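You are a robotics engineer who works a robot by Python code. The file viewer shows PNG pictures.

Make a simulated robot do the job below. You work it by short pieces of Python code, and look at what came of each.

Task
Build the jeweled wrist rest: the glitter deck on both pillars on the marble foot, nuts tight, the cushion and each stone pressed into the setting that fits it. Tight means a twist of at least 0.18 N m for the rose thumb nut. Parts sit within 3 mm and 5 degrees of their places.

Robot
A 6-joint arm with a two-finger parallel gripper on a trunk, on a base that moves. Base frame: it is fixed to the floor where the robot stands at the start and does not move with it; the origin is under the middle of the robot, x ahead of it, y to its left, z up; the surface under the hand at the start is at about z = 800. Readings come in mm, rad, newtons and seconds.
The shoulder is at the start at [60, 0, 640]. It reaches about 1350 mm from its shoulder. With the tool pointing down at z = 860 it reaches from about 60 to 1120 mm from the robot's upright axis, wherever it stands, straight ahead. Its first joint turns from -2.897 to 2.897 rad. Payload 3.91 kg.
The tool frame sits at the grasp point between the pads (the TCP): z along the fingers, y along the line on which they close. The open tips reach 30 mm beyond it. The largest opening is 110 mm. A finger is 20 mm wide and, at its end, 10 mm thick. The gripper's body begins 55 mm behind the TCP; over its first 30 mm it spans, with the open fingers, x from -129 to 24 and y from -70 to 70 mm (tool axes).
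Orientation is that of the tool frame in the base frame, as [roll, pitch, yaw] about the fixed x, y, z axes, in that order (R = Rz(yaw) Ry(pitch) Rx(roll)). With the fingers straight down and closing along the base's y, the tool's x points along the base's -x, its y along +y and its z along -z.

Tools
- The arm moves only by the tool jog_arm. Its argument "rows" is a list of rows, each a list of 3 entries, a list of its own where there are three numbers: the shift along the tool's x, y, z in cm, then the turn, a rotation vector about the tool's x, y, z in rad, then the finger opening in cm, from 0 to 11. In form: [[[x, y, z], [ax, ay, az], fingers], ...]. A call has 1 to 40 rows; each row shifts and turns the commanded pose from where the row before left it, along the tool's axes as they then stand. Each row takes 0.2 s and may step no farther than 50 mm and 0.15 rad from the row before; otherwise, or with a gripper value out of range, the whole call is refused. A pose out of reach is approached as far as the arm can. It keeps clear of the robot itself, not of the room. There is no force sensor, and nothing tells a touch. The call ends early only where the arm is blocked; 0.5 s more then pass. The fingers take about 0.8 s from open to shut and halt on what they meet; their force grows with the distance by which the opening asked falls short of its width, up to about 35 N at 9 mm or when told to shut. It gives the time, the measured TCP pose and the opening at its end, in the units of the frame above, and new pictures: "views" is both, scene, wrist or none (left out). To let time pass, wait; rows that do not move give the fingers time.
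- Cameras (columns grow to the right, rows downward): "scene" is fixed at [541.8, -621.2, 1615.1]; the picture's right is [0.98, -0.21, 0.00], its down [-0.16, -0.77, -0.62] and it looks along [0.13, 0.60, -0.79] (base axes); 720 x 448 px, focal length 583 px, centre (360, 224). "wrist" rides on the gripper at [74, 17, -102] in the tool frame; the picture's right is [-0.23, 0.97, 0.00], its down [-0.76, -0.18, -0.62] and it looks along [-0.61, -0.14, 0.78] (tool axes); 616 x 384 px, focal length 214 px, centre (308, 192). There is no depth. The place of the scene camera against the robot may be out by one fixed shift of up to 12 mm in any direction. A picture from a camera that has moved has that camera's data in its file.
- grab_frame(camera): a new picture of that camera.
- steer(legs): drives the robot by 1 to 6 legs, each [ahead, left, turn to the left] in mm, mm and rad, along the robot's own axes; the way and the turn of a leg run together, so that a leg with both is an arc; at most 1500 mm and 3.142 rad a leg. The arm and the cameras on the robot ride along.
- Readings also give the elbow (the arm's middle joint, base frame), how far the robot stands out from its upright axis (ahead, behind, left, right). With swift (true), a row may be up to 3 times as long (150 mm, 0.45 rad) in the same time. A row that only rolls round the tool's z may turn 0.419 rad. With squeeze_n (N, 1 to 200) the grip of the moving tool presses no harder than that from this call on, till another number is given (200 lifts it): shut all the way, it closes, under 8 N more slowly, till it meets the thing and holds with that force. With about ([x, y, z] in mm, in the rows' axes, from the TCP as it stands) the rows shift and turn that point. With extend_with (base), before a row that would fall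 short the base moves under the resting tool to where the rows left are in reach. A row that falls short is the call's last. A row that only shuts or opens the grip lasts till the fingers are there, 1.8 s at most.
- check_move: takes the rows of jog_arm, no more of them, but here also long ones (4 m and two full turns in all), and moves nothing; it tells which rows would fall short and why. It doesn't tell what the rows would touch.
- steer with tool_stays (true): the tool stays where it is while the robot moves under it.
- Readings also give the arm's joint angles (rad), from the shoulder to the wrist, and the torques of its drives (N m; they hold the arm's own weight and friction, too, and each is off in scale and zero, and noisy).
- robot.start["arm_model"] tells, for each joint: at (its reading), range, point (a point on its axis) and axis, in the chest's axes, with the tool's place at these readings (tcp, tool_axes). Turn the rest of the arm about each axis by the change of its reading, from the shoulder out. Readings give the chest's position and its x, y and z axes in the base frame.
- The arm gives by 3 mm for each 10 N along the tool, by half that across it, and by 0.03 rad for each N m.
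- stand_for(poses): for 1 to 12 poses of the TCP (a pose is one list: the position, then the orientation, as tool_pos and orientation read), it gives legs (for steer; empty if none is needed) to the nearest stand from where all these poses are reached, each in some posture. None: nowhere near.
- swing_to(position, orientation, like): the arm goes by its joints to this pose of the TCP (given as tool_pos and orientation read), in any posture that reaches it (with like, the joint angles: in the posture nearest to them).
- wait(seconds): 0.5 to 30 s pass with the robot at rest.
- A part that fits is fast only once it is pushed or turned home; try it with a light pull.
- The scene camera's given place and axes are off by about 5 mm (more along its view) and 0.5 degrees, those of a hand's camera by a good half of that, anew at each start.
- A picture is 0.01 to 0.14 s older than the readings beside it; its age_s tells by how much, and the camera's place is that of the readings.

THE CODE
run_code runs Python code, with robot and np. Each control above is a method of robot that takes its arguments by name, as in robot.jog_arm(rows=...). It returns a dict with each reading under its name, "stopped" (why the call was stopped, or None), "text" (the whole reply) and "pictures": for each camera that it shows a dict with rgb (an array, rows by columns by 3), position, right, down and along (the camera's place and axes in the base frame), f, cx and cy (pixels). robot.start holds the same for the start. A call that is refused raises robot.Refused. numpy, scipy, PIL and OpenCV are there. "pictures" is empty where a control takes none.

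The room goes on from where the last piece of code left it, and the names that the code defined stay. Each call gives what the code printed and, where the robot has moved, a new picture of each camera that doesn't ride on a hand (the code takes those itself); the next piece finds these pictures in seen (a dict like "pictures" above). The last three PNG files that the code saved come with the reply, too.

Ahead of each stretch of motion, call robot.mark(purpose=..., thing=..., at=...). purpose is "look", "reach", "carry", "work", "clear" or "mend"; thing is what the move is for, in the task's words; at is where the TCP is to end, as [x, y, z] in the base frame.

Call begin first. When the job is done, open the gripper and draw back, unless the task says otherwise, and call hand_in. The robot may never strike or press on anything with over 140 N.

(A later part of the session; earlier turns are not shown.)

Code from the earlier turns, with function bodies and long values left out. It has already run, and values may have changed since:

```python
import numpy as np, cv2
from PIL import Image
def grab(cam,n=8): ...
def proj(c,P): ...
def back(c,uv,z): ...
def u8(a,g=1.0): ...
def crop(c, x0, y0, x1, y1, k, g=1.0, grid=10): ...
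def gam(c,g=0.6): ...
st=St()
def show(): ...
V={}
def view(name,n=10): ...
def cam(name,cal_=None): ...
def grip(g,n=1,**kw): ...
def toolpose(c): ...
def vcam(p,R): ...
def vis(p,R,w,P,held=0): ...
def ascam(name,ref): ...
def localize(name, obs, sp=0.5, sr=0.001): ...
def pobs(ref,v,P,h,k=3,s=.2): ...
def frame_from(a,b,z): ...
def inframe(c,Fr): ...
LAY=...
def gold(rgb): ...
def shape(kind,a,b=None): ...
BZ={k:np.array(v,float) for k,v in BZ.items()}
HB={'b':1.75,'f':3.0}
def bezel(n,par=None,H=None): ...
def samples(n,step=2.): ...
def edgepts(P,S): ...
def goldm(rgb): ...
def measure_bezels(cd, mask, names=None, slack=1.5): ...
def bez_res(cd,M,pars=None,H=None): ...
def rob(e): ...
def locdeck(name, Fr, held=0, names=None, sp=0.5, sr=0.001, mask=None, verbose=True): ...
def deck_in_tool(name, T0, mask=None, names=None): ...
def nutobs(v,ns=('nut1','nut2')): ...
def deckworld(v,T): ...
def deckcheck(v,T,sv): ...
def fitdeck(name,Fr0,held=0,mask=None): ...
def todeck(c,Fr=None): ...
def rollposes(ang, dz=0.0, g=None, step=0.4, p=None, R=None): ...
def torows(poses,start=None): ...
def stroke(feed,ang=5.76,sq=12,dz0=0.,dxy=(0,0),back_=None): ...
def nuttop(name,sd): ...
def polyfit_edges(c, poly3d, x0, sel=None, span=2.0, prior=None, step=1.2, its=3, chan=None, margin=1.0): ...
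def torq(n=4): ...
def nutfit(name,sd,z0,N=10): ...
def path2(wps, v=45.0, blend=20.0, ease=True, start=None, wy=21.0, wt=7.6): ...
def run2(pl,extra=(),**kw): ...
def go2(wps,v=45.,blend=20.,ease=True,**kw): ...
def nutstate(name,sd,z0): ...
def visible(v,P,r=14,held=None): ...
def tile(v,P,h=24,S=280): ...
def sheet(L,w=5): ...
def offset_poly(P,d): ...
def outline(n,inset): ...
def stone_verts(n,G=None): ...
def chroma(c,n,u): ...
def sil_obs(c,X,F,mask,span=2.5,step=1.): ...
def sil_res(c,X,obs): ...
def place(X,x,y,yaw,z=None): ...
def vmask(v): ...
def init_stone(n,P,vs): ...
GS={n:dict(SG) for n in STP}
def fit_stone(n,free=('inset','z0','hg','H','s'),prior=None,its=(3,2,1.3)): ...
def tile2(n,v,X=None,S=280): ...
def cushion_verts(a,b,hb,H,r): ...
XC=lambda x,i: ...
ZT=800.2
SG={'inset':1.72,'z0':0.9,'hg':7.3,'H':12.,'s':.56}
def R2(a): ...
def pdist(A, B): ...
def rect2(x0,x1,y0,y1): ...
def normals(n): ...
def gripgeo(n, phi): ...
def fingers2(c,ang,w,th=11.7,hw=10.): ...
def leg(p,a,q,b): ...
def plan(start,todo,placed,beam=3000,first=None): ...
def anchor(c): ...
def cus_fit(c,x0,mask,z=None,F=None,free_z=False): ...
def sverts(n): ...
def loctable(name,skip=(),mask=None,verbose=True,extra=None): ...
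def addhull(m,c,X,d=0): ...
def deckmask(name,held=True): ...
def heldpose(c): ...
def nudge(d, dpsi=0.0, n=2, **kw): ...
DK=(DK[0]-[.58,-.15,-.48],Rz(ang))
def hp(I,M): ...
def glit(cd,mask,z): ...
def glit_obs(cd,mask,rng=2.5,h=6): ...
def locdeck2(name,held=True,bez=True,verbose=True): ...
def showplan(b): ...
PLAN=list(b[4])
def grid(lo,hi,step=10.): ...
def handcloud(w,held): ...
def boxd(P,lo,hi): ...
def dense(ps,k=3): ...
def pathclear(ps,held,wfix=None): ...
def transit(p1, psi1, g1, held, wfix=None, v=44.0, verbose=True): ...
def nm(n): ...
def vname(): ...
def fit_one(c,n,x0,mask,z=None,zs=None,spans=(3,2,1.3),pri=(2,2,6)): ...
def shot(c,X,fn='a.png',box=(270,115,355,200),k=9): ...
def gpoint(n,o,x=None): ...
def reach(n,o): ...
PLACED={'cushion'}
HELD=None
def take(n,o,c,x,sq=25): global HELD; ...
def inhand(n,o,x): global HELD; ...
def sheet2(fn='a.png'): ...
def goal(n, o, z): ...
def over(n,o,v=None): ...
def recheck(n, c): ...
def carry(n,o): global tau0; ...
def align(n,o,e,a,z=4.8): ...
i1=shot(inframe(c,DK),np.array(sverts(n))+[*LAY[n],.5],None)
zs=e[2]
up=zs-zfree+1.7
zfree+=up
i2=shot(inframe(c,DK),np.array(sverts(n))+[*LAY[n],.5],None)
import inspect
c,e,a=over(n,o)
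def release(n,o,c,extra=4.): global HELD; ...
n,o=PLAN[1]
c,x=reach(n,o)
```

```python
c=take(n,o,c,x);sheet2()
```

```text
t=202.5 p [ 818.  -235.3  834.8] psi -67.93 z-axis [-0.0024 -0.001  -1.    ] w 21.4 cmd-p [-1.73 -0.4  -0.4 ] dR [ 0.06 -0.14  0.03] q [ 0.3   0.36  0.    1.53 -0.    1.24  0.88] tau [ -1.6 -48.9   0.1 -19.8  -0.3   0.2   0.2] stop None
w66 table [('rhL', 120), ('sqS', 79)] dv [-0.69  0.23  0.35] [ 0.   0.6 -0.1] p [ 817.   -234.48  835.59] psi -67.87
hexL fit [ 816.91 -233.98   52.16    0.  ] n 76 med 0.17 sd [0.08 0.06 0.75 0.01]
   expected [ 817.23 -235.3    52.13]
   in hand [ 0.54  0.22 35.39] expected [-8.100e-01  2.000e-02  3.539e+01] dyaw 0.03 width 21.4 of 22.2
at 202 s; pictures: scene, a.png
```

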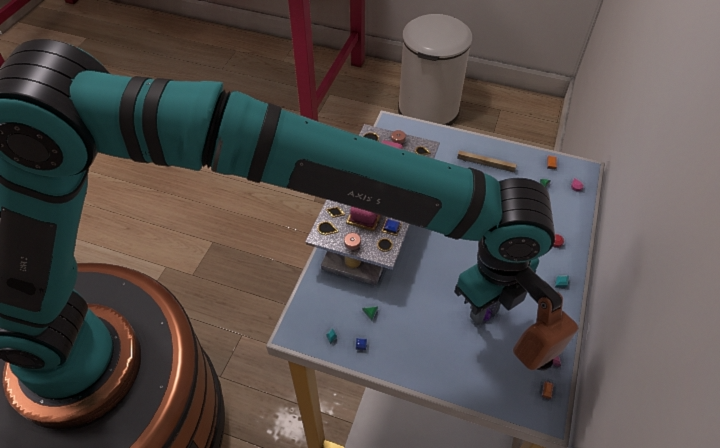

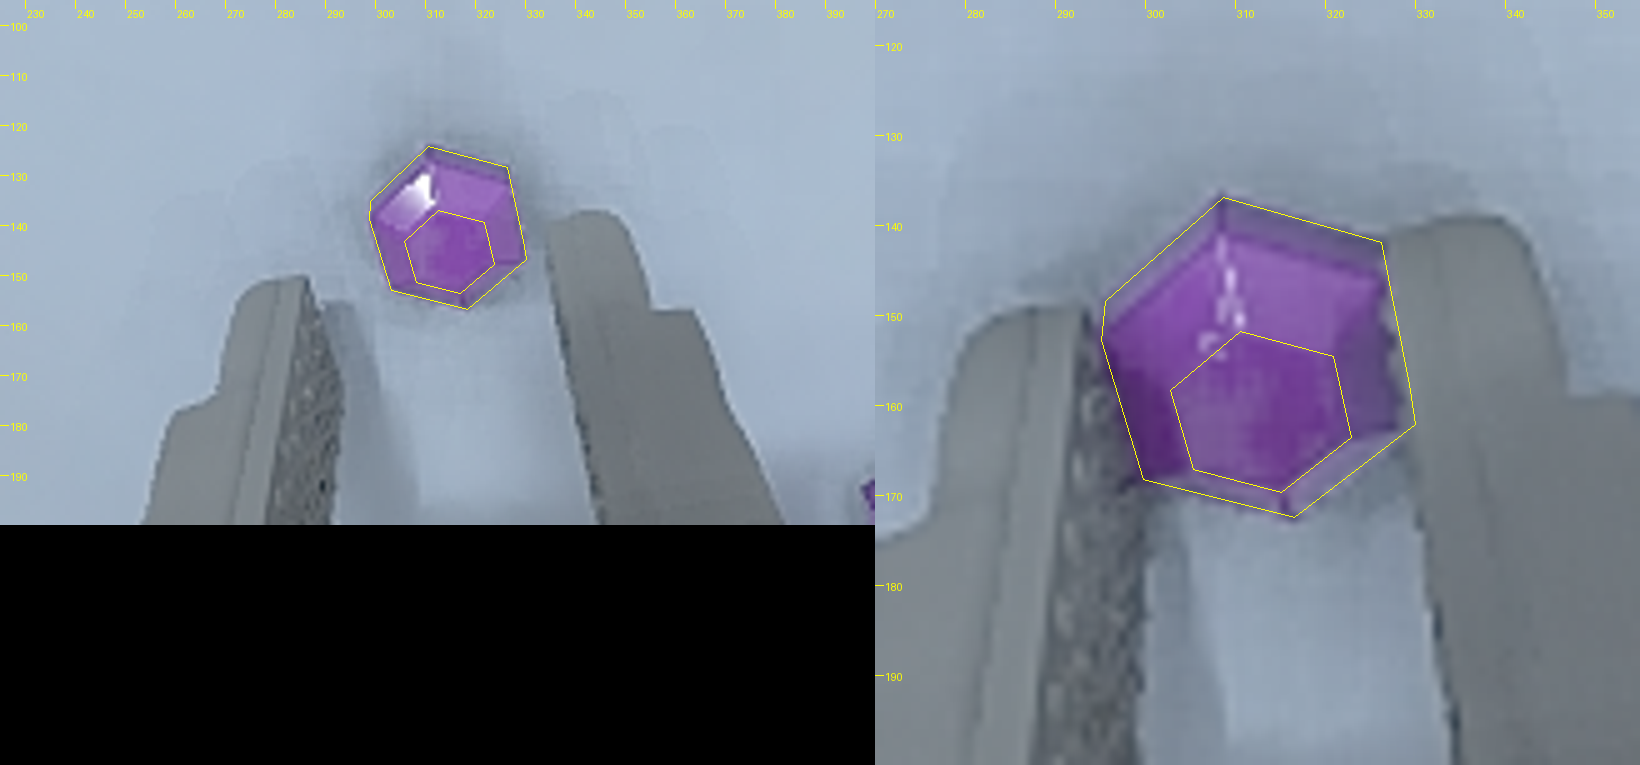

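```python
st.im=[];c,e,a,xh=carry(n,o);sheet2()
```

```text
rows 10 {'cushion': np.float64(9.3), 'deck': np.float64(5.0), 'wall': 32, 'table': np.float64(13.9)} 924 0 1 0.55
t=204.8 p [743.4 -23.9 905.1] psi -61.34 z-axis [ 0.0023  0.0012 -1.    ] w 21.4 cmd-p [-0.99 -1.22  1.55] dR [-0.07  0.13  0.13] q [0.04 0.16 0.   1.69 0.   1.29 1.04] tau [ -1.9 -37.4  -1.6 -20.1  -0.6   0.2   0.2] stop None
w67 bez 227 0.23 glit 101 0.05 dv [-0.29 -0.42  0.49] [ 0.6  0.4 -0.9] tool in deck [  0.63 -47.93  43.04]
   stone-setting [1.14 0.4  7.65] yaw -0.20 lean [-0.0048  0.0015] dtau [0. 0. 0. 0. 0. 0. 0.]
hexL fit [-0.22 -0.3  -0.32  0.  ] n 69 med 0.29 sd [0.1  0.1  0.93 0.01]
at 205 s; pictures: scene, a.png
```

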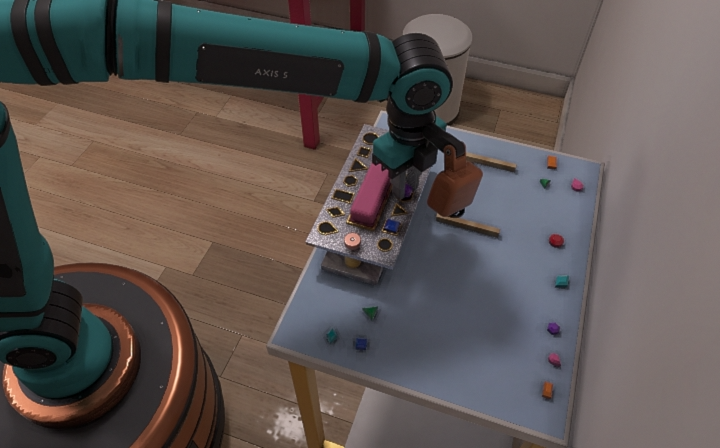

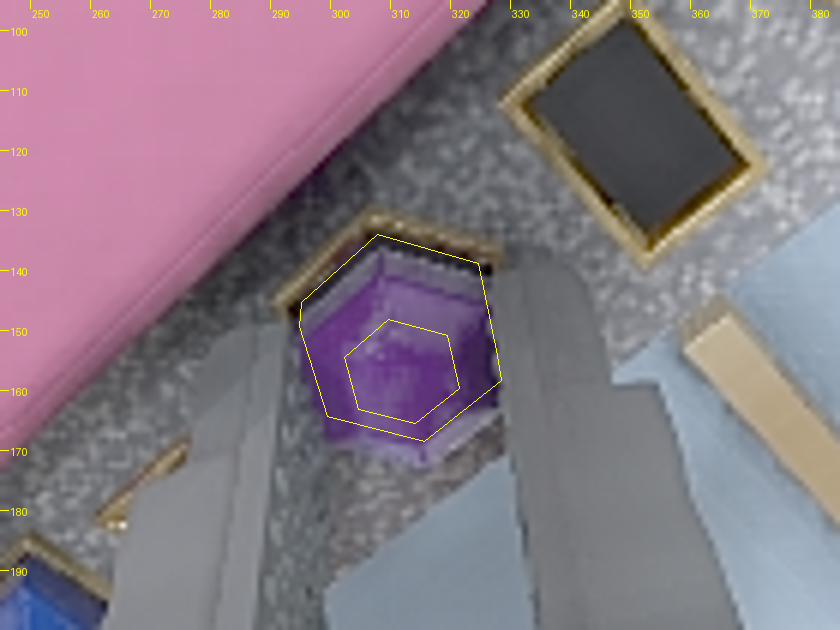

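```python
c,e,a=align(n,o,e,a)
```

```text
t=205.7 p [743.  -23.9 903.3] psi -61.34 z-axis [ 1.4e-03  8.0e-04 -1.0e+00] w 21.4 cmd-p [-0.84 -2.4   0.5 ] dR [-0.04  0.08  0.13] q [0.04 0.16 0.   1.69 0.   1.29 1.03] tau [ -1.8 -36.9  -1.5 -21.   -0.6  -0.1   0.3] stop None
w68 bez 225 0.26 glit 96 0.06 dv [-0.3  -0.46 -0.  ] [ 0.6  0.9 -0.9] tool in deck [ -0.64 -48.25  40.39]
   stone-setting [-0.17  0.12  5.  ] yaw -0.21 lean [-0.0037  0.0004] dtau [ 0.   0.5  0.2 -0.9  0.1 -0.3  0.1]
at 206 s; pictures: scene
```

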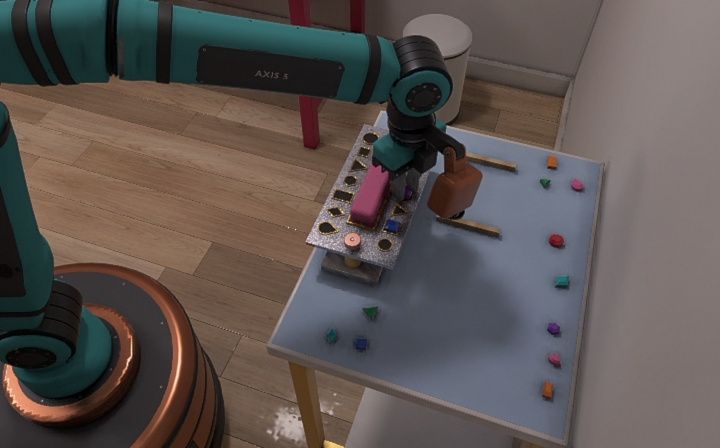

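```python
def seat(n,o,e,a,press=6.0,pull=3.2):
    # in, press home, light pull; stops early if the stone does not enter
    robot.mark(purpose='work',thing=nm(n),at=[float(b) for b in st.cp+[0,0,-e[2]]])
    z=e[2];nudge([-e[0],-e[1],-(z+1.4)],n=3);zc=-1.4;c,e,a=over(n,o)
    if e[2]>2.0:print('NOT IN');return c,e,a,zc,False
    nudge([0,0,-press-zc],n=2);zc=-press;c,e,a=over(n,o);z0=e[2]
    if e[2]>0.9:print('NOT HOME');return c,e,a,zc,False
    nudge([0,0,z0+pull-zc],n=3);zc=z0+pull;c,e,a=over(n,o)
    ok=e[2]-z0<0.5;print('HOLDS' if ok else 'ROSE');return c,e,a,zc,ok
c,e,a,zc,ok=seat(n,o,e,a)
```

```text
t=206.5 p [741.8 -25.2 898.6] psi -61.40 z-axis [-5.e-04 -3.e-04 -1.e+00] w 21.4 cmd-p [ 0.55 -1.02 -1.21] dR [ 0.02 -0.03  0.19] q [ 0.04  0.16  0.    1.7  -0.    1.28  1.03] tau [ -1.3 -35.2  -1.  -17.9  -0.3  -0.4   0.1] stop None
w69 bez 217 0.25 glit 98 0.06 dv [ 0.89 -0.53  0.53] [ 0.6  0.6 -0.5] tool in deck [ -0.43 -48.85  35.75]
   stone-setting [-0.03 -0.47  0.35] yaw -0.22 lean [-0.0016  0.0001] dtau [ 0.6  2.1  0.7  2.2  0.4 -0.6 -0.1]
t=207.2 p [741.7 -25.2 898.5] psi -61.40 z-axis [ 0.      0.0012 -1.    ] w 21.4 cmd-p [ 0.65 -1.02 -5.71] dR [-0.07  0.    0.19] q [0.04 0.16 0.   1.7  0.   1.28 1.03] tau [ -0.6 -28.4  -1.6 -12.9  -0.2   0.    0. ] stop None
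w70 bez 216 0.27 glit 95 0.07 dv [ 1.02 -0.81  0.66] [-0.2 -0.6 -1. ] tool in deck [ -0.5  -48.78  35.67]
   stone-setting [-0.01 -0.48  0.28] yaw -0.22 lean [-0.0041  0.0022] dtau [ 1.3  9.   0.1  7.2  0.4 -0.2 -0.1]
t=208.2 p [743.1 -24.9 901.9] psi -61.40 z-axis [-1.e-03  6.e-04 -1.e+00] w 21.4 cmd-p [-0.75 -1.32  0.38] dR [-0.03 -0.06  0.19] q [0.04 0.16 0.   1.69 0.   1.28 1.03] tau [ -1.9 -35.5  -0.4 -20.5  -0.5   0.    0.1] stop None
w71 bez 219 0.27 glit 103 0.06 dv [ 0.25 -0.87 -0.12] [ 0.8 -1.2 -1. ] tool in deck [ -0.44 -48.67  38.38]
   stone-setting [ 0.02 -0.3   2.99] yaw -0.23 lean [-0.0034  0.0005] dtau [ 0.   1.8  1.2 -0.4  0.1 -0.2 -0.1]
ROSE
at 208 s; pictures: scene
```

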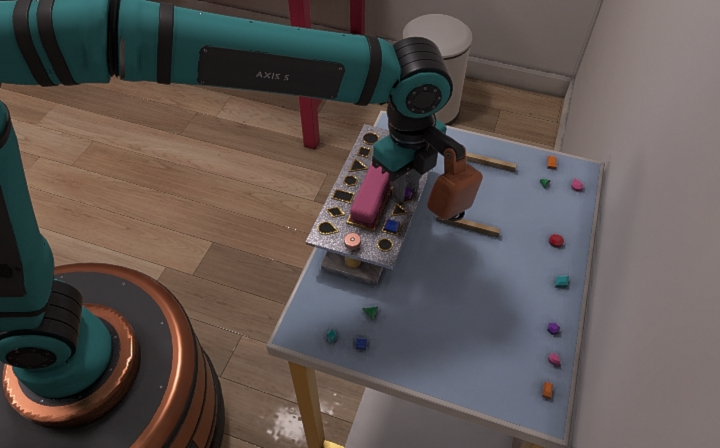

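```python
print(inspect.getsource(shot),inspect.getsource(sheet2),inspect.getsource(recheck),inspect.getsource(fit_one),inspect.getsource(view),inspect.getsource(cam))
st.im=[]
for v in ['w68','w70','w71']:
    c=locdeck2(v);Xh=(np.array(HELD['X'])@HELD['B'].T+HELD['o'])@c['R'].T+c['p']
    st.im.append(shot(c,Xh,None,box=(275,120,355,190),k=8))
sheet2()
```

```text
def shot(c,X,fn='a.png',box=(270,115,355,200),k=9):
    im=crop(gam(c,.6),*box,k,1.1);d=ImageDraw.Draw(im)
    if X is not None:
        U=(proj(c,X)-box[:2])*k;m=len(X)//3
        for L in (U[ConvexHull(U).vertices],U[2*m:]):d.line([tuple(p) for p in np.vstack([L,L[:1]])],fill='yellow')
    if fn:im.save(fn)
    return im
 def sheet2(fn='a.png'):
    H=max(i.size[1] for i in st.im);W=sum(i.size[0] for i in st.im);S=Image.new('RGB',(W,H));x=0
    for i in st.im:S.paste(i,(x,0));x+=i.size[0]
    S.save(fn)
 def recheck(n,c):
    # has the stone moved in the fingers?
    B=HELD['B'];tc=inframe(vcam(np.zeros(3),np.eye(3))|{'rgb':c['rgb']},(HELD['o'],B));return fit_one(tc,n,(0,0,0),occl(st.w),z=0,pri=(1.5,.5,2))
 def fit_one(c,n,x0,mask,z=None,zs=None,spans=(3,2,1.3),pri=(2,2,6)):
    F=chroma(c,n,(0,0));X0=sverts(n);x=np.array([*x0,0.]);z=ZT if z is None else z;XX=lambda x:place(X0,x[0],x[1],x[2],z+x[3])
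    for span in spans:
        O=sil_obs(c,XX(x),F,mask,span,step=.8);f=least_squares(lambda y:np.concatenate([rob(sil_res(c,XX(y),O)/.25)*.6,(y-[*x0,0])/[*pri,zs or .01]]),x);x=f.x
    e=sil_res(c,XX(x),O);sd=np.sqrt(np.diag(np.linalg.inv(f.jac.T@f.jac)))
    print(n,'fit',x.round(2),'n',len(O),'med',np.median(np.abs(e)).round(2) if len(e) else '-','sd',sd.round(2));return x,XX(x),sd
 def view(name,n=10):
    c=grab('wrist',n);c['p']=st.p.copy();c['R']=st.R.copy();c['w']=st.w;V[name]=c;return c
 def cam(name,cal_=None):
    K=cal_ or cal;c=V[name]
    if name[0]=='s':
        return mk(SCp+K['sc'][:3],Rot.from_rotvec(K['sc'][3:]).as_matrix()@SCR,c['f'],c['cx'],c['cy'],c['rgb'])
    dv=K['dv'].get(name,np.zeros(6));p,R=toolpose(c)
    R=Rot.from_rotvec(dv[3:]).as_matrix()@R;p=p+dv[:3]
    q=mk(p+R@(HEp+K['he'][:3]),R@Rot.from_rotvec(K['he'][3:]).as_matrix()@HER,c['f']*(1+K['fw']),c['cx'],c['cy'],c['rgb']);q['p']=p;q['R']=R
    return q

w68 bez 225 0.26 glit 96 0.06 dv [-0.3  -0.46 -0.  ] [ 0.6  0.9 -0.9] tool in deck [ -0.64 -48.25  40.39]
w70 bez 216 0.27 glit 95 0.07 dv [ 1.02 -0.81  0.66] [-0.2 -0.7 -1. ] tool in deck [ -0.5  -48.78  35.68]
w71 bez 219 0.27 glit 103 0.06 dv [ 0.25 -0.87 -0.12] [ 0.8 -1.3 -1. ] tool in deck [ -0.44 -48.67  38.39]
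at 208 s; pictures: a.png
```

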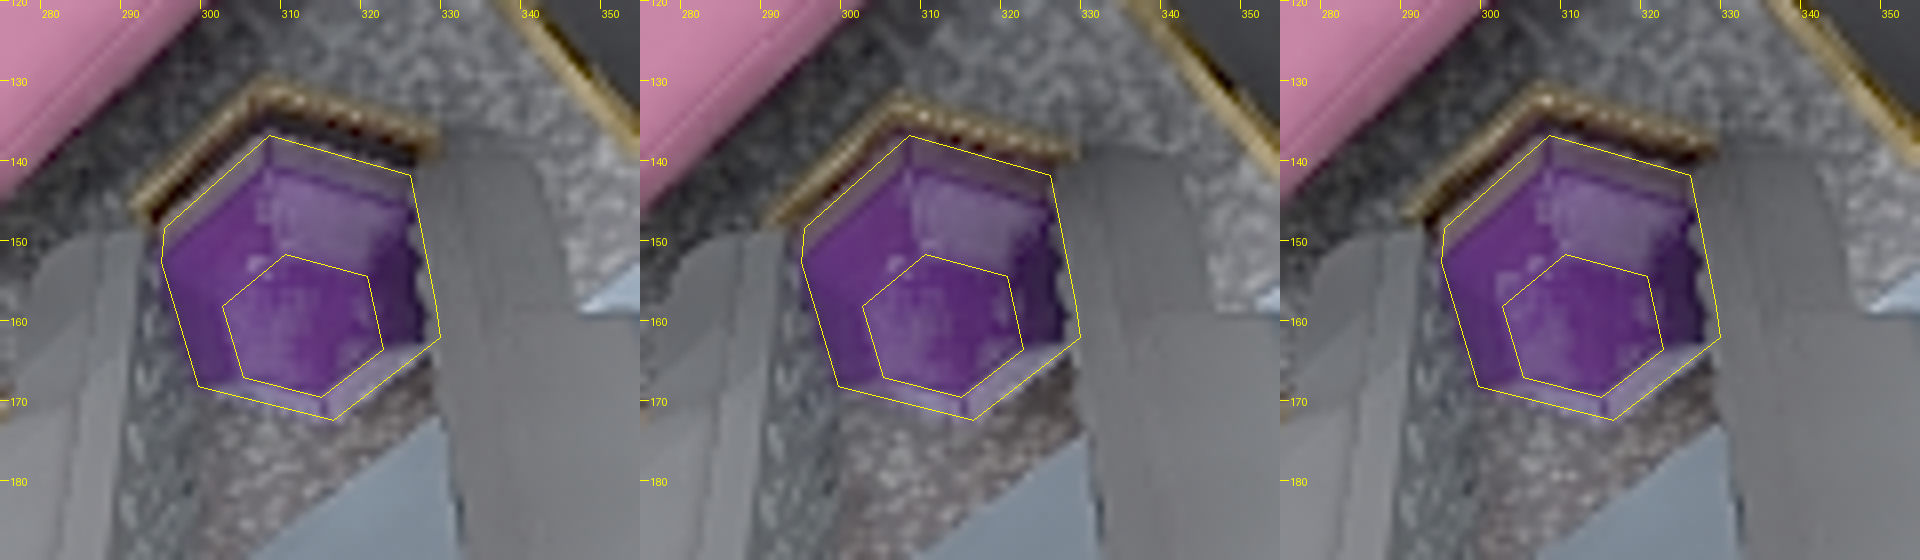

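```python
robot.mark(purpose='work',thing=nm(n),at=[float(b) for b in st.cp+[0,0,-3]])
nudge([0,0.2,3.0],n=2);c,e,a=over(n,o)
zc=e[2]
nudge([-e[0]*.7,-e[1]*.7,-zc-1.4],n=3);c,e,a=over(n,o);zc=-1.4
if e[2]<1.5:
    nudge([0,0,-7.0],n=3);zc=-8.4;c,e,a=over(n,o)
```

```text
t=209.1 p [741.2 -25.5 903.1] psi -61.40 z-axis [-0.002   0.0024 -1.    ] w 21.4 cmd-p [ 0.97 -0.62  2.18] dR [-0.13 -0.11  0.19] q [0.04 0.16 0.   1.69 0.   1.29 1.03] tau [ -1.  -37.7  -0.7 -20.1  -0.6   0.2   0.2] stop None
w72 bez 224 0.27 glit 100 0.06 dv [ 1.06 -0.44  0.36] [ 0.1  0.1 -1. ] tool in deck [ -0.38 -48.59  40.43]
   stone-setting [ 0.09 -0.2   5.04] yaw -0.23 lean [-0.0036 -0.    ] dtau [ 0.9 -0.3  0.9  0.   0.1  0.   0. ]
t=209.9 p [742.2 -25.5 899.8] psi -61.40 z-axis [-1.e-03  6.e-04 -1.e+00] w 21.4 cmd-p [-0.18 -0.6  -0.96] dR [-0.03 -0.06  0.19] q [0.04 0.16 0.   1.7  0.   1.28 1.03] tau [ -1.8 -35.3  -1.1 -19.9  -0.6   0.    0.1] stop None
w73 bez 217 0.26 glit 97 0.07 dv [-0.03  0.26  0.01] [ 0.7 -0.  -0.8] tool in deck [ -0.85 -48.67  36.54]
   stone-setting [-0.38 -0.32  1.15] yaw -0.23 lean [-0.0037  0.0009] dtau [ 0.1  2.1  0.6  0.2  0.  -0.1 -0.1]
t=210.7 p [742.9 -25.6 897.7] psi -61.40 z-axis [ 0.0023  0.0012 -1.    ] w 21.8 cmd-p [-0.88 -0.5  -5.86] dR [-0.07  0.13  0.19] q [0.04 0.16 0.   1.7  0.   1.28 1.03] tau [ -1.6 -25.4  -0.2 -11.   -0.5   0.2   0. ] stop None
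w74 bez 216 0.25 glit 94 0.07 dv [0.12 0.18 0.97] [ 0.7  0.1 -0.3] tool in deck [ -0.53 -48.75  35.6 ]
   stone-setting [-0.   -0.49  0.21] yaw -0.22 lean [-0.0053  0.0035] dtau [ 0.2 12.   1.4  9.1  0.2  0.1 -0.2]
at 211 s; pictures: scene
```

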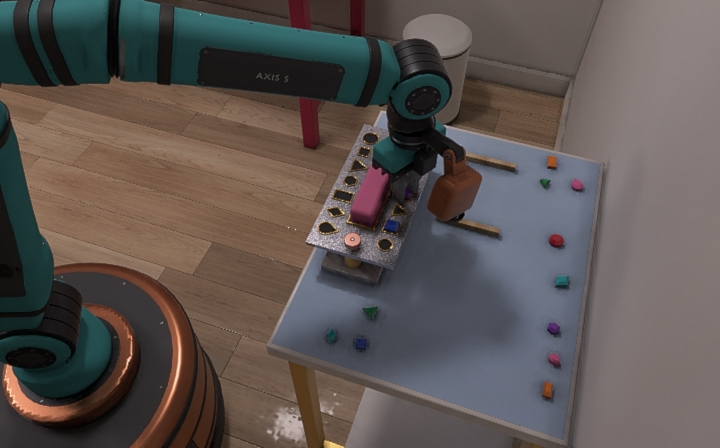

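```python
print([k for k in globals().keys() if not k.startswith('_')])
for k in ['FOOT','FT','foot','FK_','FO','M','ft']:
    if k in globals(): print(k,globals()[k] if not callable(globals()[k]) else '')
c=grab('scene',8);crop(gam(c,.7),290,130,450,300,6).save('a.png')
```

```text
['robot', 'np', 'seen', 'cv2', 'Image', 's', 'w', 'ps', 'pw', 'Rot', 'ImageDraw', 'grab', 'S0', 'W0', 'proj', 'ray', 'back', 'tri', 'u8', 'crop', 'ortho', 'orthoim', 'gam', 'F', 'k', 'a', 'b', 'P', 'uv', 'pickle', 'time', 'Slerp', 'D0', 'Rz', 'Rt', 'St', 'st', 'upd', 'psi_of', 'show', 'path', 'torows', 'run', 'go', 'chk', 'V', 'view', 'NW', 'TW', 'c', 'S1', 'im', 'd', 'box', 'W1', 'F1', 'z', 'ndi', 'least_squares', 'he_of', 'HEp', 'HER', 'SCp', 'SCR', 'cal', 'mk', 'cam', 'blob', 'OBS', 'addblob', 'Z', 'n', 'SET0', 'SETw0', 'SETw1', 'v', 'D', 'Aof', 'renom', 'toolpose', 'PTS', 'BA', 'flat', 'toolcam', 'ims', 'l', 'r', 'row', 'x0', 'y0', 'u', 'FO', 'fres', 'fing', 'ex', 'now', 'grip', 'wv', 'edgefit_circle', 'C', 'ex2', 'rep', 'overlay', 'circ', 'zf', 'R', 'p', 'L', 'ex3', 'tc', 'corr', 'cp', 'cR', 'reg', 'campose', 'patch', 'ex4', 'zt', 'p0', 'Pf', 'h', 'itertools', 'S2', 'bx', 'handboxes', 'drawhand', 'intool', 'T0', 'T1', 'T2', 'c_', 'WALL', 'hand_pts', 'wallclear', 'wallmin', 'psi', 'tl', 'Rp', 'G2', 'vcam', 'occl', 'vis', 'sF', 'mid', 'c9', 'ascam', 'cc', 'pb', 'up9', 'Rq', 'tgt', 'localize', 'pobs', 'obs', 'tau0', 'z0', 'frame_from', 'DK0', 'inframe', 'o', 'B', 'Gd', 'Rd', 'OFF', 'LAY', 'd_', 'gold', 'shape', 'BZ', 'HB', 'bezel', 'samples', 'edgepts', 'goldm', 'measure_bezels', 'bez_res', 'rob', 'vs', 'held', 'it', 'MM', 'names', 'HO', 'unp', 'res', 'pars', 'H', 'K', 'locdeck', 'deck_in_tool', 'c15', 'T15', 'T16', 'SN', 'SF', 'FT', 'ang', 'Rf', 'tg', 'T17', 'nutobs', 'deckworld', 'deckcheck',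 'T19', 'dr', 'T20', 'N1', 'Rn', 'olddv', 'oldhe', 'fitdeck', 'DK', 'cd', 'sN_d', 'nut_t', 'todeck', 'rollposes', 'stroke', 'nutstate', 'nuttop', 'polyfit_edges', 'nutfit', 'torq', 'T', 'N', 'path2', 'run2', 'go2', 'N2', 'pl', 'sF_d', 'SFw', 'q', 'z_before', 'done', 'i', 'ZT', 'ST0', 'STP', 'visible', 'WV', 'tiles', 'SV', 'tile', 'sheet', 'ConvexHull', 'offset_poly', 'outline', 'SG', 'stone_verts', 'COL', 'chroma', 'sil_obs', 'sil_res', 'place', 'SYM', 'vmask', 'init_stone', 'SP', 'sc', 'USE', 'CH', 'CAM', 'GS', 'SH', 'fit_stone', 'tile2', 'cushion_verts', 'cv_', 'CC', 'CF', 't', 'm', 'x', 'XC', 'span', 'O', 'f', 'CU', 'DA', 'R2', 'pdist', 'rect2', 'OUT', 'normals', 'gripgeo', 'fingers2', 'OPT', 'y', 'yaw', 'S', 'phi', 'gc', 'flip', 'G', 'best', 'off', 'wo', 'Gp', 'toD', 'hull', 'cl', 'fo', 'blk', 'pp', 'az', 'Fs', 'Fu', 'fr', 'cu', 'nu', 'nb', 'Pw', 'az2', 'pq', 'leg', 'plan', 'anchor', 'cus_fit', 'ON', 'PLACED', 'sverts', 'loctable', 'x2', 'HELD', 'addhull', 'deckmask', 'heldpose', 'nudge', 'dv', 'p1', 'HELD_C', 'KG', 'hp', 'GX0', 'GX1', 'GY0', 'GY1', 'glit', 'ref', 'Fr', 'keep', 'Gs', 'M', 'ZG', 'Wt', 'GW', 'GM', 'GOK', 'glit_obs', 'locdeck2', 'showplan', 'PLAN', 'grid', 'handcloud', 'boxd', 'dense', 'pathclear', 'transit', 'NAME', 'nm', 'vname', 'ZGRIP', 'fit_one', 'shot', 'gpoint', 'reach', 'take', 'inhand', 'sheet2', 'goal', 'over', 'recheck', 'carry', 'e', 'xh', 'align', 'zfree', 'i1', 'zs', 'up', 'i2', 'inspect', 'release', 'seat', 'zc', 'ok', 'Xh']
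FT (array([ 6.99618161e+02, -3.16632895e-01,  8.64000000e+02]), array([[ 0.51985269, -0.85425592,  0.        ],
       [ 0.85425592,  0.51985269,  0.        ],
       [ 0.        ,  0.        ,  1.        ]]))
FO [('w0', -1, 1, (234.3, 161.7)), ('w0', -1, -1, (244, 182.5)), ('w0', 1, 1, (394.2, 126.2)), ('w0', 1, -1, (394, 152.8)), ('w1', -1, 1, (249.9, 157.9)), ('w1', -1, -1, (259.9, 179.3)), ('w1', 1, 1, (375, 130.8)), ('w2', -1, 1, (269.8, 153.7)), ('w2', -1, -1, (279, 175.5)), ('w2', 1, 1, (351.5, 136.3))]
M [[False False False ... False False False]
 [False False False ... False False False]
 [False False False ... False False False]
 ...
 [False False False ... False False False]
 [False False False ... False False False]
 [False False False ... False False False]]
at 211 s; pictures: a.png
```

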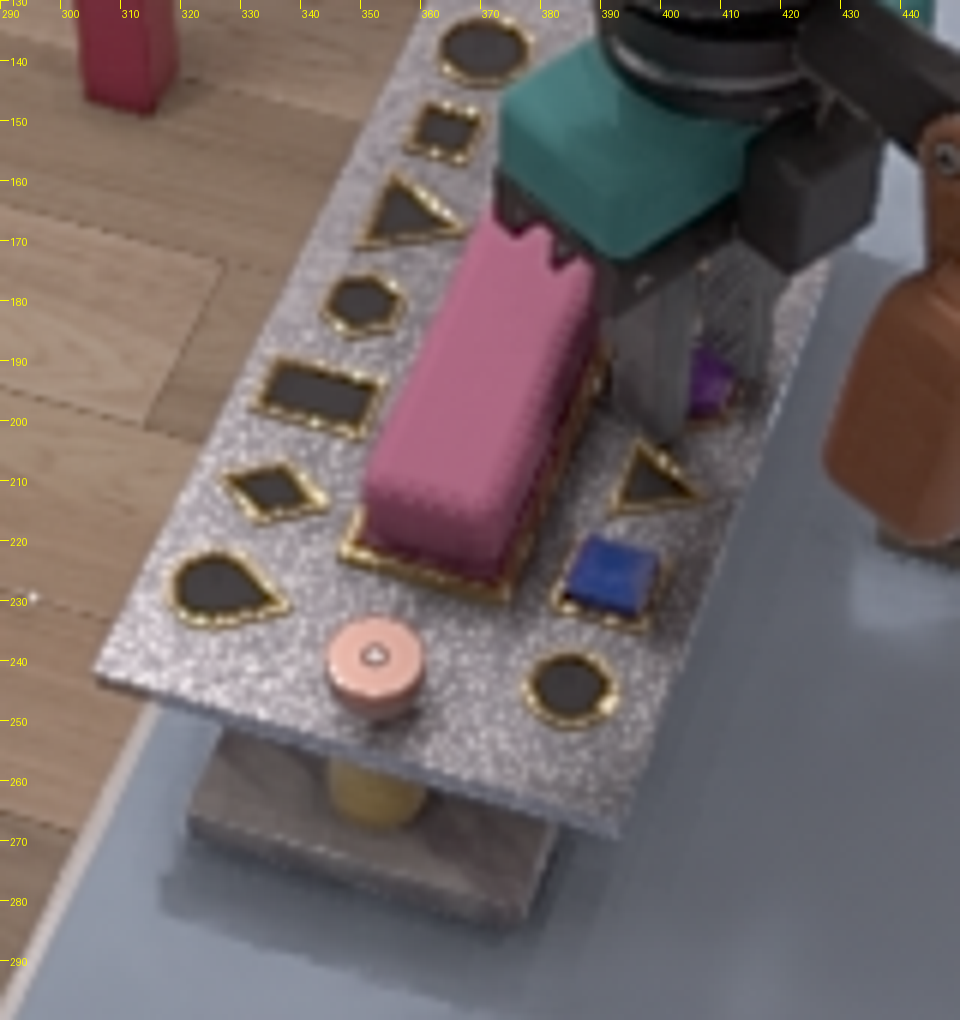

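```python
V['s9']=c;cs=cam('s9')
for uv,z in [((321.3,268.3),ZT),((376.7,283.7),ZT),((321.3,264),ZT+12),((377.5,279),ZT+12),((305.8,241.5),863.8),((393.3,267.5),863.8)]:
    P=back(cs,uv,z);print(uv,((P-DK[0])@DK[1]).round(1))
```

```text
(321.3, 268.3) [-142.7   49.3  -63.6]
(376.7, 283.7) [-140.8  -46.1  -63.6]
(321.3, 264) [-142.    48.9  -51.6]
(377.5, 279) [-139.2  -46.6  -51.6]
(305.8, 241.5) [-141.8   72.2    0. ]
(393.3, 267.5) [-143.1  -71.8    0. ]
at 211 s; pictures: none, as the robot has not moved
```

```python
nudge([0,0,-3.4],n=2);zc=-11.8;c,e,a=over(n,o);z0=e[2]
nudge([0,0,z0+3.2-zc],n=3);zc=z0+3.2;c,e,a=over(n,o)
```

```text
t=211.6 p [742.  -24.5 896.5] psi -61.40 z-axis [ 0.0018  0.0021 -1.    ] w 21.8 cmd-p [ 0.02 -1.6  -8.06] dR [-0.12  0.1   0.19] q [0.04 0.16 0.   1.7  0.   1.27 1.03] tau [ -1.7 -20.   -1.4  -8.3  -0.3   0.2   0.1] stop None
w75 bez 214 0.27 glit 90 0.07 dv [ 0.51 -0.53  0.2 ] [ 0.  -2.5 -0.3] tool in deck [ -0.52 -48.7   33.96]
   stone-setting [ 0.02 -0.47 -1.43] yaw -0.21 lean [-0.0056  0.0045] dtau [ 0.1 17.4  0.3 11.8  0.4  0.1 -0.1]
t=212.7 p [742.5 -25.4 901.4] psi -61.40 z-axis [-1.e-03  6.e-04 -1.e+00] w 21.5 cmd-p [-0.48 -0.7   0.6 ] dR [-0.03 -0.06  0.19] q [0.04 0.16 0.   1.7  0.   1.28 1.03] tau [ -1.  -37.1   0.  -20.2  -0.4   0.1   0.1] stop None
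w76 bez 218 0.27 glit 95 0.06 dv [ 0.39 -0.63 -0.79] [-0.1 -0.8 -0.8] tool in deck [ -0.34 -48.69  37.33]
   stone-setting [ 0.13 -0.36  1.94] yaw -0.22 lean [-0.0038  0.0013] dtau [ 0.9  0.3  1.6 -0.1  0.2 -0.1 -0.1]
at 213 s; pictures: scene
```

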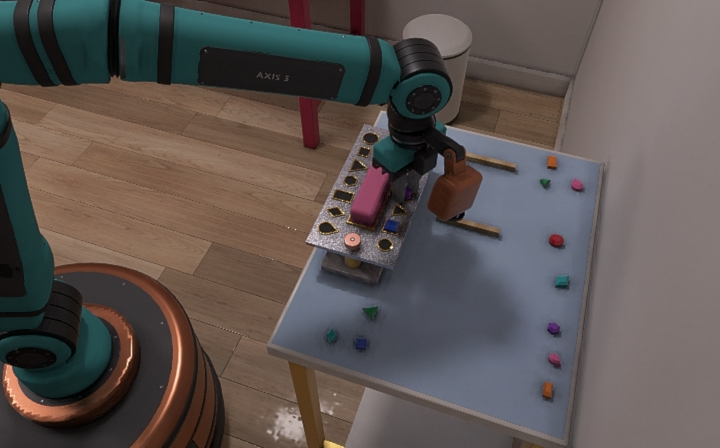

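```python
st.im=[]
for v in ['w74','w75','w76']:
    c=locdeck2(v);Xh=(np.array(HELD['X'])@HELD['B'].T+HELD['o'])@c['R'].T+c['p']
    st.im.append(shot(c,Xh,None,box=(275,120,355,190),k=8))
sheet2()
st.im=[]
for v in ['w74','w75','w76']:
    c=locdeck2(v);st.im.append(shot(inframe(c,DK),np.array(sverts(n))+[*LAY[n],.2],None,box=(275,120,355,190),k=8))
sheet2('b.png')
```

```text
w74 bez 216 0.25 glit 93 0.07 dv [0.12 0.18 0.97] [ 0.7  0.1 -0.3] tool in deck [ -0.53 -48.75  35.6 ]
w75 bez 214 0.27 glit 91 0.07 dv [ 0.51 -0.53  0.2 ] [ 0.  -2.6 -0.3] tool in deck [ -0.52 -48.7   33.96]
w76 bez 218 0.27 glit 95 0.06 dv [ 0.39 -0.63 -0.79] [-0.1 -0.9 -0.8] tool in deck [ -0.35 -48.69  37.34]
w74 bez 216 0.25 glit 93 0.07 dv [0.12 0.18 0.97] [ 0.7  0.1 -0.3] tool in deck [ -0.53 -48.75  35.6 ]
w75 bez 214 0.27 glit 91 0.07 dv [ 0.51 -0.53  0.2 ] [ 0.  -2.6 -0.3] tool in deck [ -0.52 -48.7   33.96]
w76 bez 218 0.27 glit 95 0.06 dv [ 0.39 -0.63 -0.79] [-0.1 -0.9 -0.8] tool in deck [ -0.35 -48.69  37.34]
at 213 s; pictures: a.png, b.png
```

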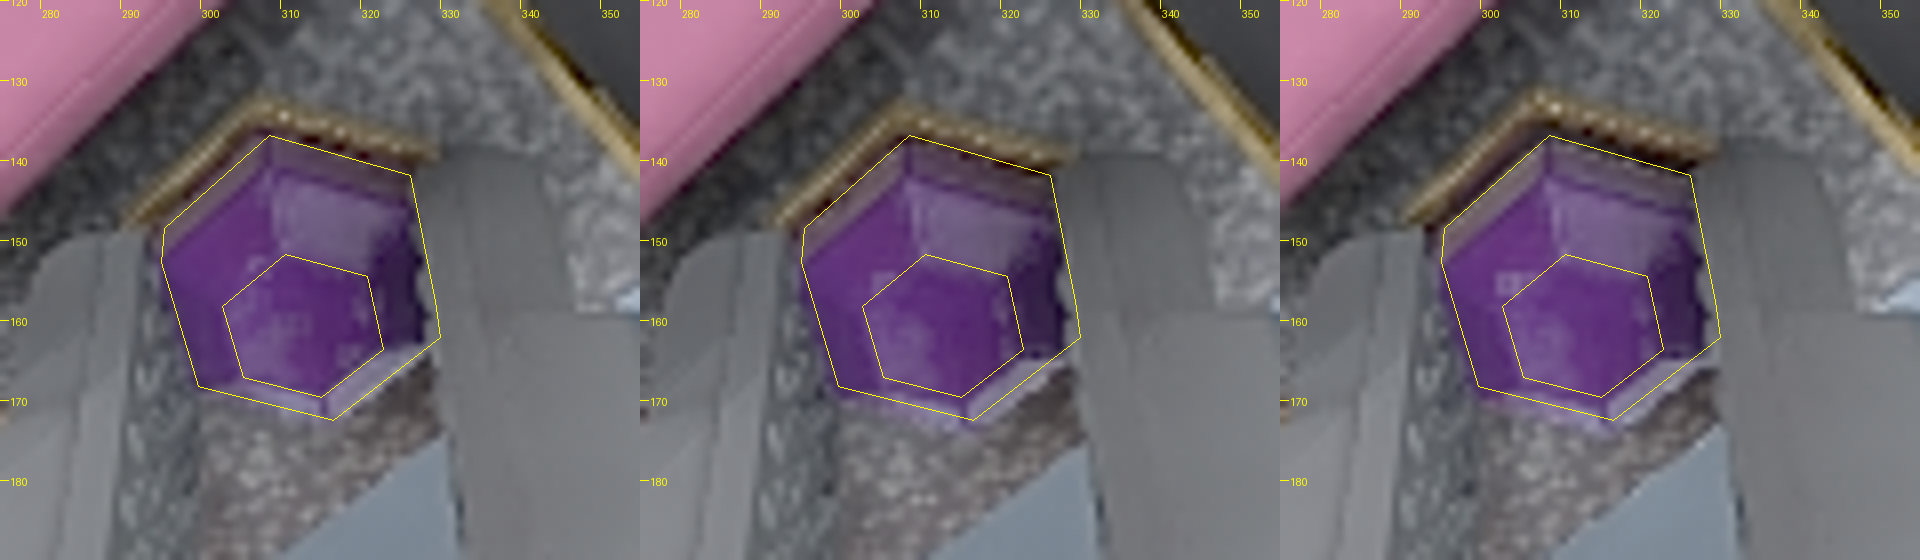

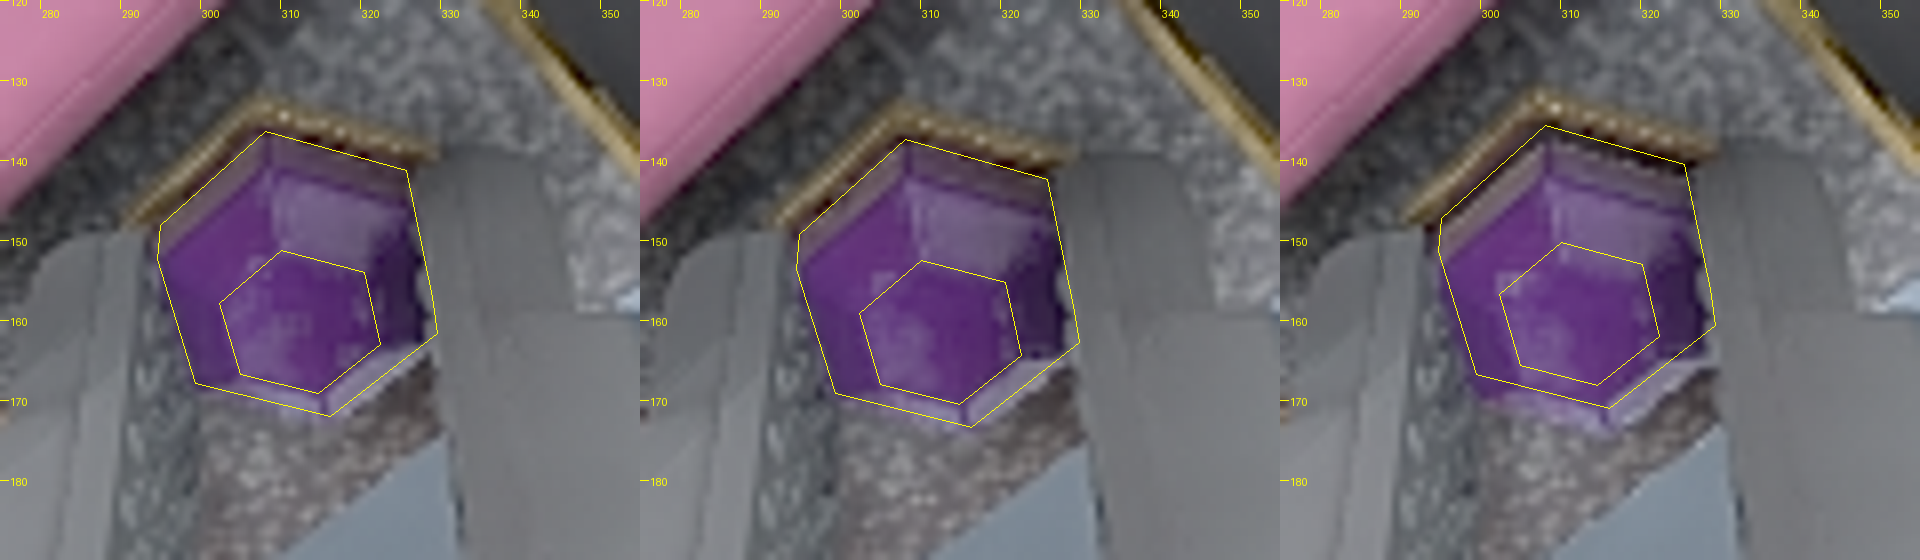

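```python
print([k for k in V.keys() if k[0]=='w'][-22:])
ims=[]
for v in ['w60','w61','w62','w63','w64']:
    c=cam(v);print(v,c['p'].round(2),V[v]['w']);ims.append(crop(gam(c,.6),280,125,345,185,6,1.1))
st.im=ims;sheet2()
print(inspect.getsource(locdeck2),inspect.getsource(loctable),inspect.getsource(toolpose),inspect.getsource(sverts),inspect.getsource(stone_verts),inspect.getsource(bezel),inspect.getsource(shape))
print(BZ,HB,SG,GS)
```

```text
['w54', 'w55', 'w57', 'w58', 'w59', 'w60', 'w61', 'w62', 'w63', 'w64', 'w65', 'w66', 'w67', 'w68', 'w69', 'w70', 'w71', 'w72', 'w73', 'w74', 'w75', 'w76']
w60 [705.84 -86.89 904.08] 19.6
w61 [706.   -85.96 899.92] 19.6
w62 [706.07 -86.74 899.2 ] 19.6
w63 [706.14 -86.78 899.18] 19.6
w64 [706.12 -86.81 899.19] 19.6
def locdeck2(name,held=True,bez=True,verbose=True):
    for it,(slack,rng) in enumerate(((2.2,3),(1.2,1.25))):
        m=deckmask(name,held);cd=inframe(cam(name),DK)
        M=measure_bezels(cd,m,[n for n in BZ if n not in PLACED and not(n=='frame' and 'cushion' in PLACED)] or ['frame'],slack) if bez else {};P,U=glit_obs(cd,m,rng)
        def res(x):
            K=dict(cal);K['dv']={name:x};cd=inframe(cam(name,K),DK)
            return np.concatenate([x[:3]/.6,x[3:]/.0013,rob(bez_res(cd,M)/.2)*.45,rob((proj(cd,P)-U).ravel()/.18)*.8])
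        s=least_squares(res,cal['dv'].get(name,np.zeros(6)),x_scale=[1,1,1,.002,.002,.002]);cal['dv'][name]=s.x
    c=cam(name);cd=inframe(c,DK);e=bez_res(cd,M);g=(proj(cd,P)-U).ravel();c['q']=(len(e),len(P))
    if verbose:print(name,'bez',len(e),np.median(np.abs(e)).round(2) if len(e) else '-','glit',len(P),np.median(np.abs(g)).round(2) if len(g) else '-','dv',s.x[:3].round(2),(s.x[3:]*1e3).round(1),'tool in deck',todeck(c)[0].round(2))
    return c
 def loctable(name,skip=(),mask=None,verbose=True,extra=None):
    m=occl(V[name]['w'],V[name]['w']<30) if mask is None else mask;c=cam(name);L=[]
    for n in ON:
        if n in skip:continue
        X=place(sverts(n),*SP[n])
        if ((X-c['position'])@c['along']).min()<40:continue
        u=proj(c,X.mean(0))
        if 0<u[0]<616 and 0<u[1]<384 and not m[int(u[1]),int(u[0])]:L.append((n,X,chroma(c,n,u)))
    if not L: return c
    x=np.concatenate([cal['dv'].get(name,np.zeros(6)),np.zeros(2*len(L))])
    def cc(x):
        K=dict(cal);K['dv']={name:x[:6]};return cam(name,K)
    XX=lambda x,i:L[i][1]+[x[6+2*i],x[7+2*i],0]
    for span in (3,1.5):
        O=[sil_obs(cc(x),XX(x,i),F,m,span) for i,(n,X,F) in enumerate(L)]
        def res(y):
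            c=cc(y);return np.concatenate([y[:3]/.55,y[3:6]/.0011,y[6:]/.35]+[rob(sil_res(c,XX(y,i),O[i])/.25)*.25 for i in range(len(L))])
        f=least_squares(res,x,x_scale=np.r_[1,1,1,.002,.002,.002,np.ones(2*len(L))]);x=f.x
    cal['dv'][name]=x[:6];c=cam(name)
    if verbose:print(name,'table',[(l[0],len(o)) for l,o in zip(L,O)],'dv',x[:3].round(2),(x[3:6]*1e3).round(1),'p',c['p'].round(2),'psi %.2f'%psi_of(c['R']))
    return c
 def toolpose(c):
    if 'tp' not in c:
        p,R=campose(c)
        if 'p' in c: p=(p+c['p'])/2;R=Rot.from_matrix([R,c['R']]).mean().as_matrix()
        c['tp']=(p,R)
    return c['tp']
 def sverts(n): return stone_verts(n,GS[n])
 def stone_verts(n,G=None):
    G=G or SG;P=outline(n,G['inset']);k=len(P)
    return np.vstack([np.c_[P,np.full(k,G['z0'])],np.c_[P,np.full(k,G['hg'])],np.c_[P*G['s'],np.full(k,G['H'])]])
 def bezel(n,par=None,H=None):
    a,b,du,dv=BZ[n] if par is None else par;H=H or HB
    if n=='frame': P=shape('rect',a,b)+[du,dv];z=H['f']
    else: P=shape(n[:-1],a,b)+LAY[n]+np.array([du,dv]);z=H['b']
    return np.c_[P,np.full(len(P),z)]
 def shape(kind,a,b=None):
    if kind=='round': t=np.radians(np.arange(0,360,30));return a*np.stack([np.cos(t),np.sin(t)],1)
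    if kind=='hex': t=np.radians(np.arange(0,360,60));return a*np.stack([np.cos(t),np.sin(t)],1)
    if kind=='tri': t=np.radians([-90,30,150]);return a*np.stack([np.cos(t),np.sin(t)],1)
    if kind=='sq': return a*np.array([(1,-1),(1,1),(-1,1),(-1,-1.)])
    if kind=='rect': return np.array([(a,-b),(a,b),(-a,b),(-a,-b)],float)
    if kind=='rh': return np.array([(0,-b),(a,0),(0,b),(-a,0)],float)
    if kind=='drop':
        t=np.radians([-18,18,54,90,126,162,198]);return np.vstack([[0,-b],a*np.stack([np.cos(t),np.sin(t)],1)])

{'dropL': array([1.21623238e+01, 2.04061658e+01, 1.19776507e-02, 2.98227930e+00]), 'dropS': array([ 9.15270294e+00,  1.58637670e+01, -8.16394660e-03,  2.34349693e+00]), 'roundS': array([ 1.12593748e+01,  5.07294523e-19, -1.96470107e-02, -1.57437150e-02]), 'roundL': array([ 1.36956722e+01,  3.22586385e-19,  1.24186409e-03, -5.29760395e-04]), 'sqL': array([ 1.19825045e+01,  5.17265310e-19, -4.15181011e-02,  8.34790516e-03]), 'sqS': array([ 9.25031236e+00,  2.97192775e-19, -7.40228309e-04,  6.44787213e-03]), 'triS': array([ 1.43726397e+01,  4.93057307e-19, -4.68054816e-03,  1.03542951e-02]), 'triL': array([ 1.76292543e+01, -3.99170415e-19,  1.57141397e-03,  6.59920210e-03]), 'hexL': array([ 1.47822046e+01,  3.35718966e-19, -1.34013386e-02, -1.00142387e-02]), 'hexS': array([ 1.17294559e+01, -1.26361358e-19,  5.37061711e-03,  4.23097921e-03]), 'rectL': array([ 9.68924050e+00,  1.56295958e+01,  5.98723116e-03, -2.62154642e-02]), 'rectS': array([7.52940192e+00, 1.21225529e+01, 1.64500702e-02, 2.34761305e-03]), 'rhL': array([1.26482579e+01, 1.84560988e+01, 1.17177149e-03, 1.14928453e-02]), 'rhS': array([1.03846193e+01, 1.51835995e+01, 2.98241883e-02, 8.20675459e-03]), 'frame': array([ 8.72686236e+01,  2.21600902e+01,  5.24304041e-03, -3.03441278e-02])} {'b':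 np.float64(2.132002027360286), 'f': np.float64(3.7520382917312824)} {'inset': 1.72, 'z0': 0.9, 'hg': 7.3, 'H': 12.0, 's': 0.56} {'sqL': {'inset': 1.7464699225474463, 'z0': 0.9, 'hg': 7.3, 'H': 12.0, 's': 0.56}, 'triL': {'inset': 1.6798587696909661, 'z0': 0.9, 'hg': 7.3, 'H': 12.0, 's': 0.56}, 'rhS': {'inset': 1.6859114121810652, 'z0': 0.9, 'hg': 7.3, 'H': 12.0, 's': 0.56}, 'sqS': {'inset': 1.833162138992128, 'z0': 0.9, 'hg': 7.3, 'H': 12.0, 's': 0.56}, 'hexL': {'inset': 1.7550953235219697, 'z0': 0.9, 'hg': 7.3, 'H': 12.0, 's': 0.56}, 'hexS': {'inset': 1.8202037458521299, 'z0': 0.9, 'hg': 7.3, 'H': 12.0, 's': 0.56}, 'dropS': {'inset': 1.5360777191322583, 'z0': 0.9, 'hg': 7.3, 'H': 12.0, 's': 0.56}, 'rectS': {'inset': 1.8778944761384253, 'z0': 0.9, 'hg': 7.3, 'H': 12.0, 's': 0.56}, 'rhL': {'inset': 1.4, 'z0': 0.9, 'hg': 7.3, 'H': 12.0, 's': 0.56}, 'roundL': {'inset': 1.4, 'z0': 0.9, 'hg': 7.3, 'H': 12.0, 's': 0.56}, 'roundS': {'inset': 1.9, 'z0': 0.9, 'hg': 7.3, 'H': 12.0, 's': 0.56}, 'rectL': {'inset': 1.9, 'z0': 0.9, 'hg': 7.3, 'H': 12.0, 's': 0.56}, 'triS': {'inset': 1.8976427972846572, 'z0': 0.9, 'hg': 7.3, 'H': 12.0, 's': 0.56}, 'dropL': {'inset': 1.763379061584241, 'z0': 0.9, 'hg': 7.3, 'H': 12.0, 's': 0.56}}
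at 213 s; pictures: a.png
```

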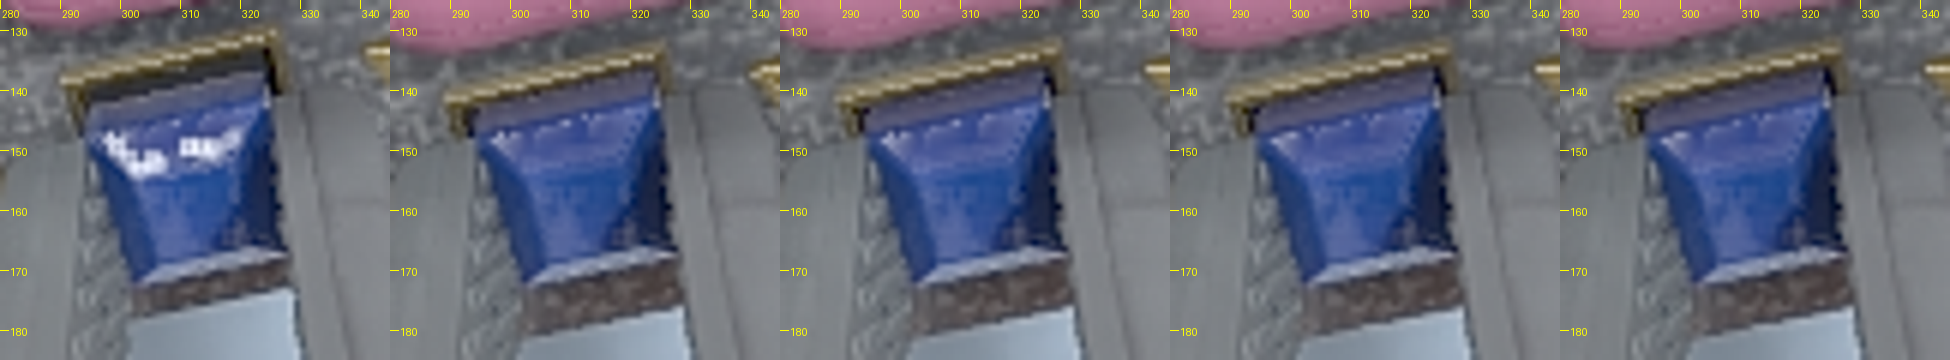

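```python
oS=np.array([0.82478472,-0.0868644,35.27248411])
for v in ['w59','w60','w61','w62','w63','w64']:
    p,R=todeck(cam(v));print(v,(p+R@oS-[*LAY['sqL'],0]).round(2),R[:,2].round(4))
for v in ['w67','w68','w69','w70','w71','w72','w73','w74','w75','w76']:
    p,R=todeck(cam(v));print(v,(p+R@HELD['o']-[*LAY['hexL'],0]).round(2),R[:,2].round(4))
st.im=[]
for v in ['w65','w67','w72','w76']:
    c=inframe(cam(v),DK);X=np.array(sverts('sqL'))+[*LAY['sqL'],.2];u=proj(c,X.mean(0));print(v,u)
    if 0<u[0]<616 and 0<u[1]<384: st.im.append(shot(c,X,None,box=(int(u[0])-28,int(u[1])-28,int(u[0])+28,int(u[1])+28),k=9))
sheet2()
Image.fromarray(u8(gam(cam('w76'),.6)['rgb'])).resize((1232,768)).save('b.png') if isinstance(gam(cam('w76'),.6),dict) else None
```

```text
w59 [ 0.19 -0.84  7.3 ] [ 0.0014  0.0018 -1.    ]
w60 [-0.29 -0.14  5.05] [ 0.0012  0.0022 -1.    ]
w61 [0.53 0.16 0.89] [-5.e-04  1.e-03 -1.e+00]
w62 [-0.11 -0.32  0.16] [-9.e-04  5.e-04 -1.e+00]
w63 [-0.11 -0.32  0.15] [-0.001   0.0028 -1.    ]
w64 [-0.11 -0.32  0.16] [ 1.0e-04  2.5e-03 -1.0e+00]
w67 [1.14 0.4  7.65] [ 1.4e-03 -8.0e-04 -1.0e+00]
w68 [-0.17  0.12  5.  ] [ 3.e-04  3.e-04 -1.e+00]
w69 [-0.03 -0.47  0.35] [-1.8e-03  6.0e-04 -1.0e+00]
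w70 [-0.01 -0.48  0.29] [ 7.0e-04 -1.5e-03 -1.0e+00]
w71 [ 0.02 -0.3   3.  ] [ 1.e-04  2.e-04 -1.e+00]
w72 [ 0.09 -0.2   5.04] [ 1.e-04  7.e-04 -1.e+00]
w73 [-0.38 -0.32  1.15] [ 3.e-04 -2.e-04 -1.e+00]
w74 [-0.   -0.49  0.21] [ 0.0019 -0.0028 -1.    ]
w75 [ 0.02 -0.47 -1.43] [ 0.0022 -0.0038 -1.    ]
w76 [ 0.13 -0.36  1.95] [ 4.e-04 -6.e-04 -1.e+00]
w65 [ -832.05359156 -1479.34933855]
w67 [251.46199204 204.35735268]
w72 [251.08073736 205.32777976]
w76 [250.12078406 207.7038774 ]
at 213 s; pictures: a.png, b.png
```

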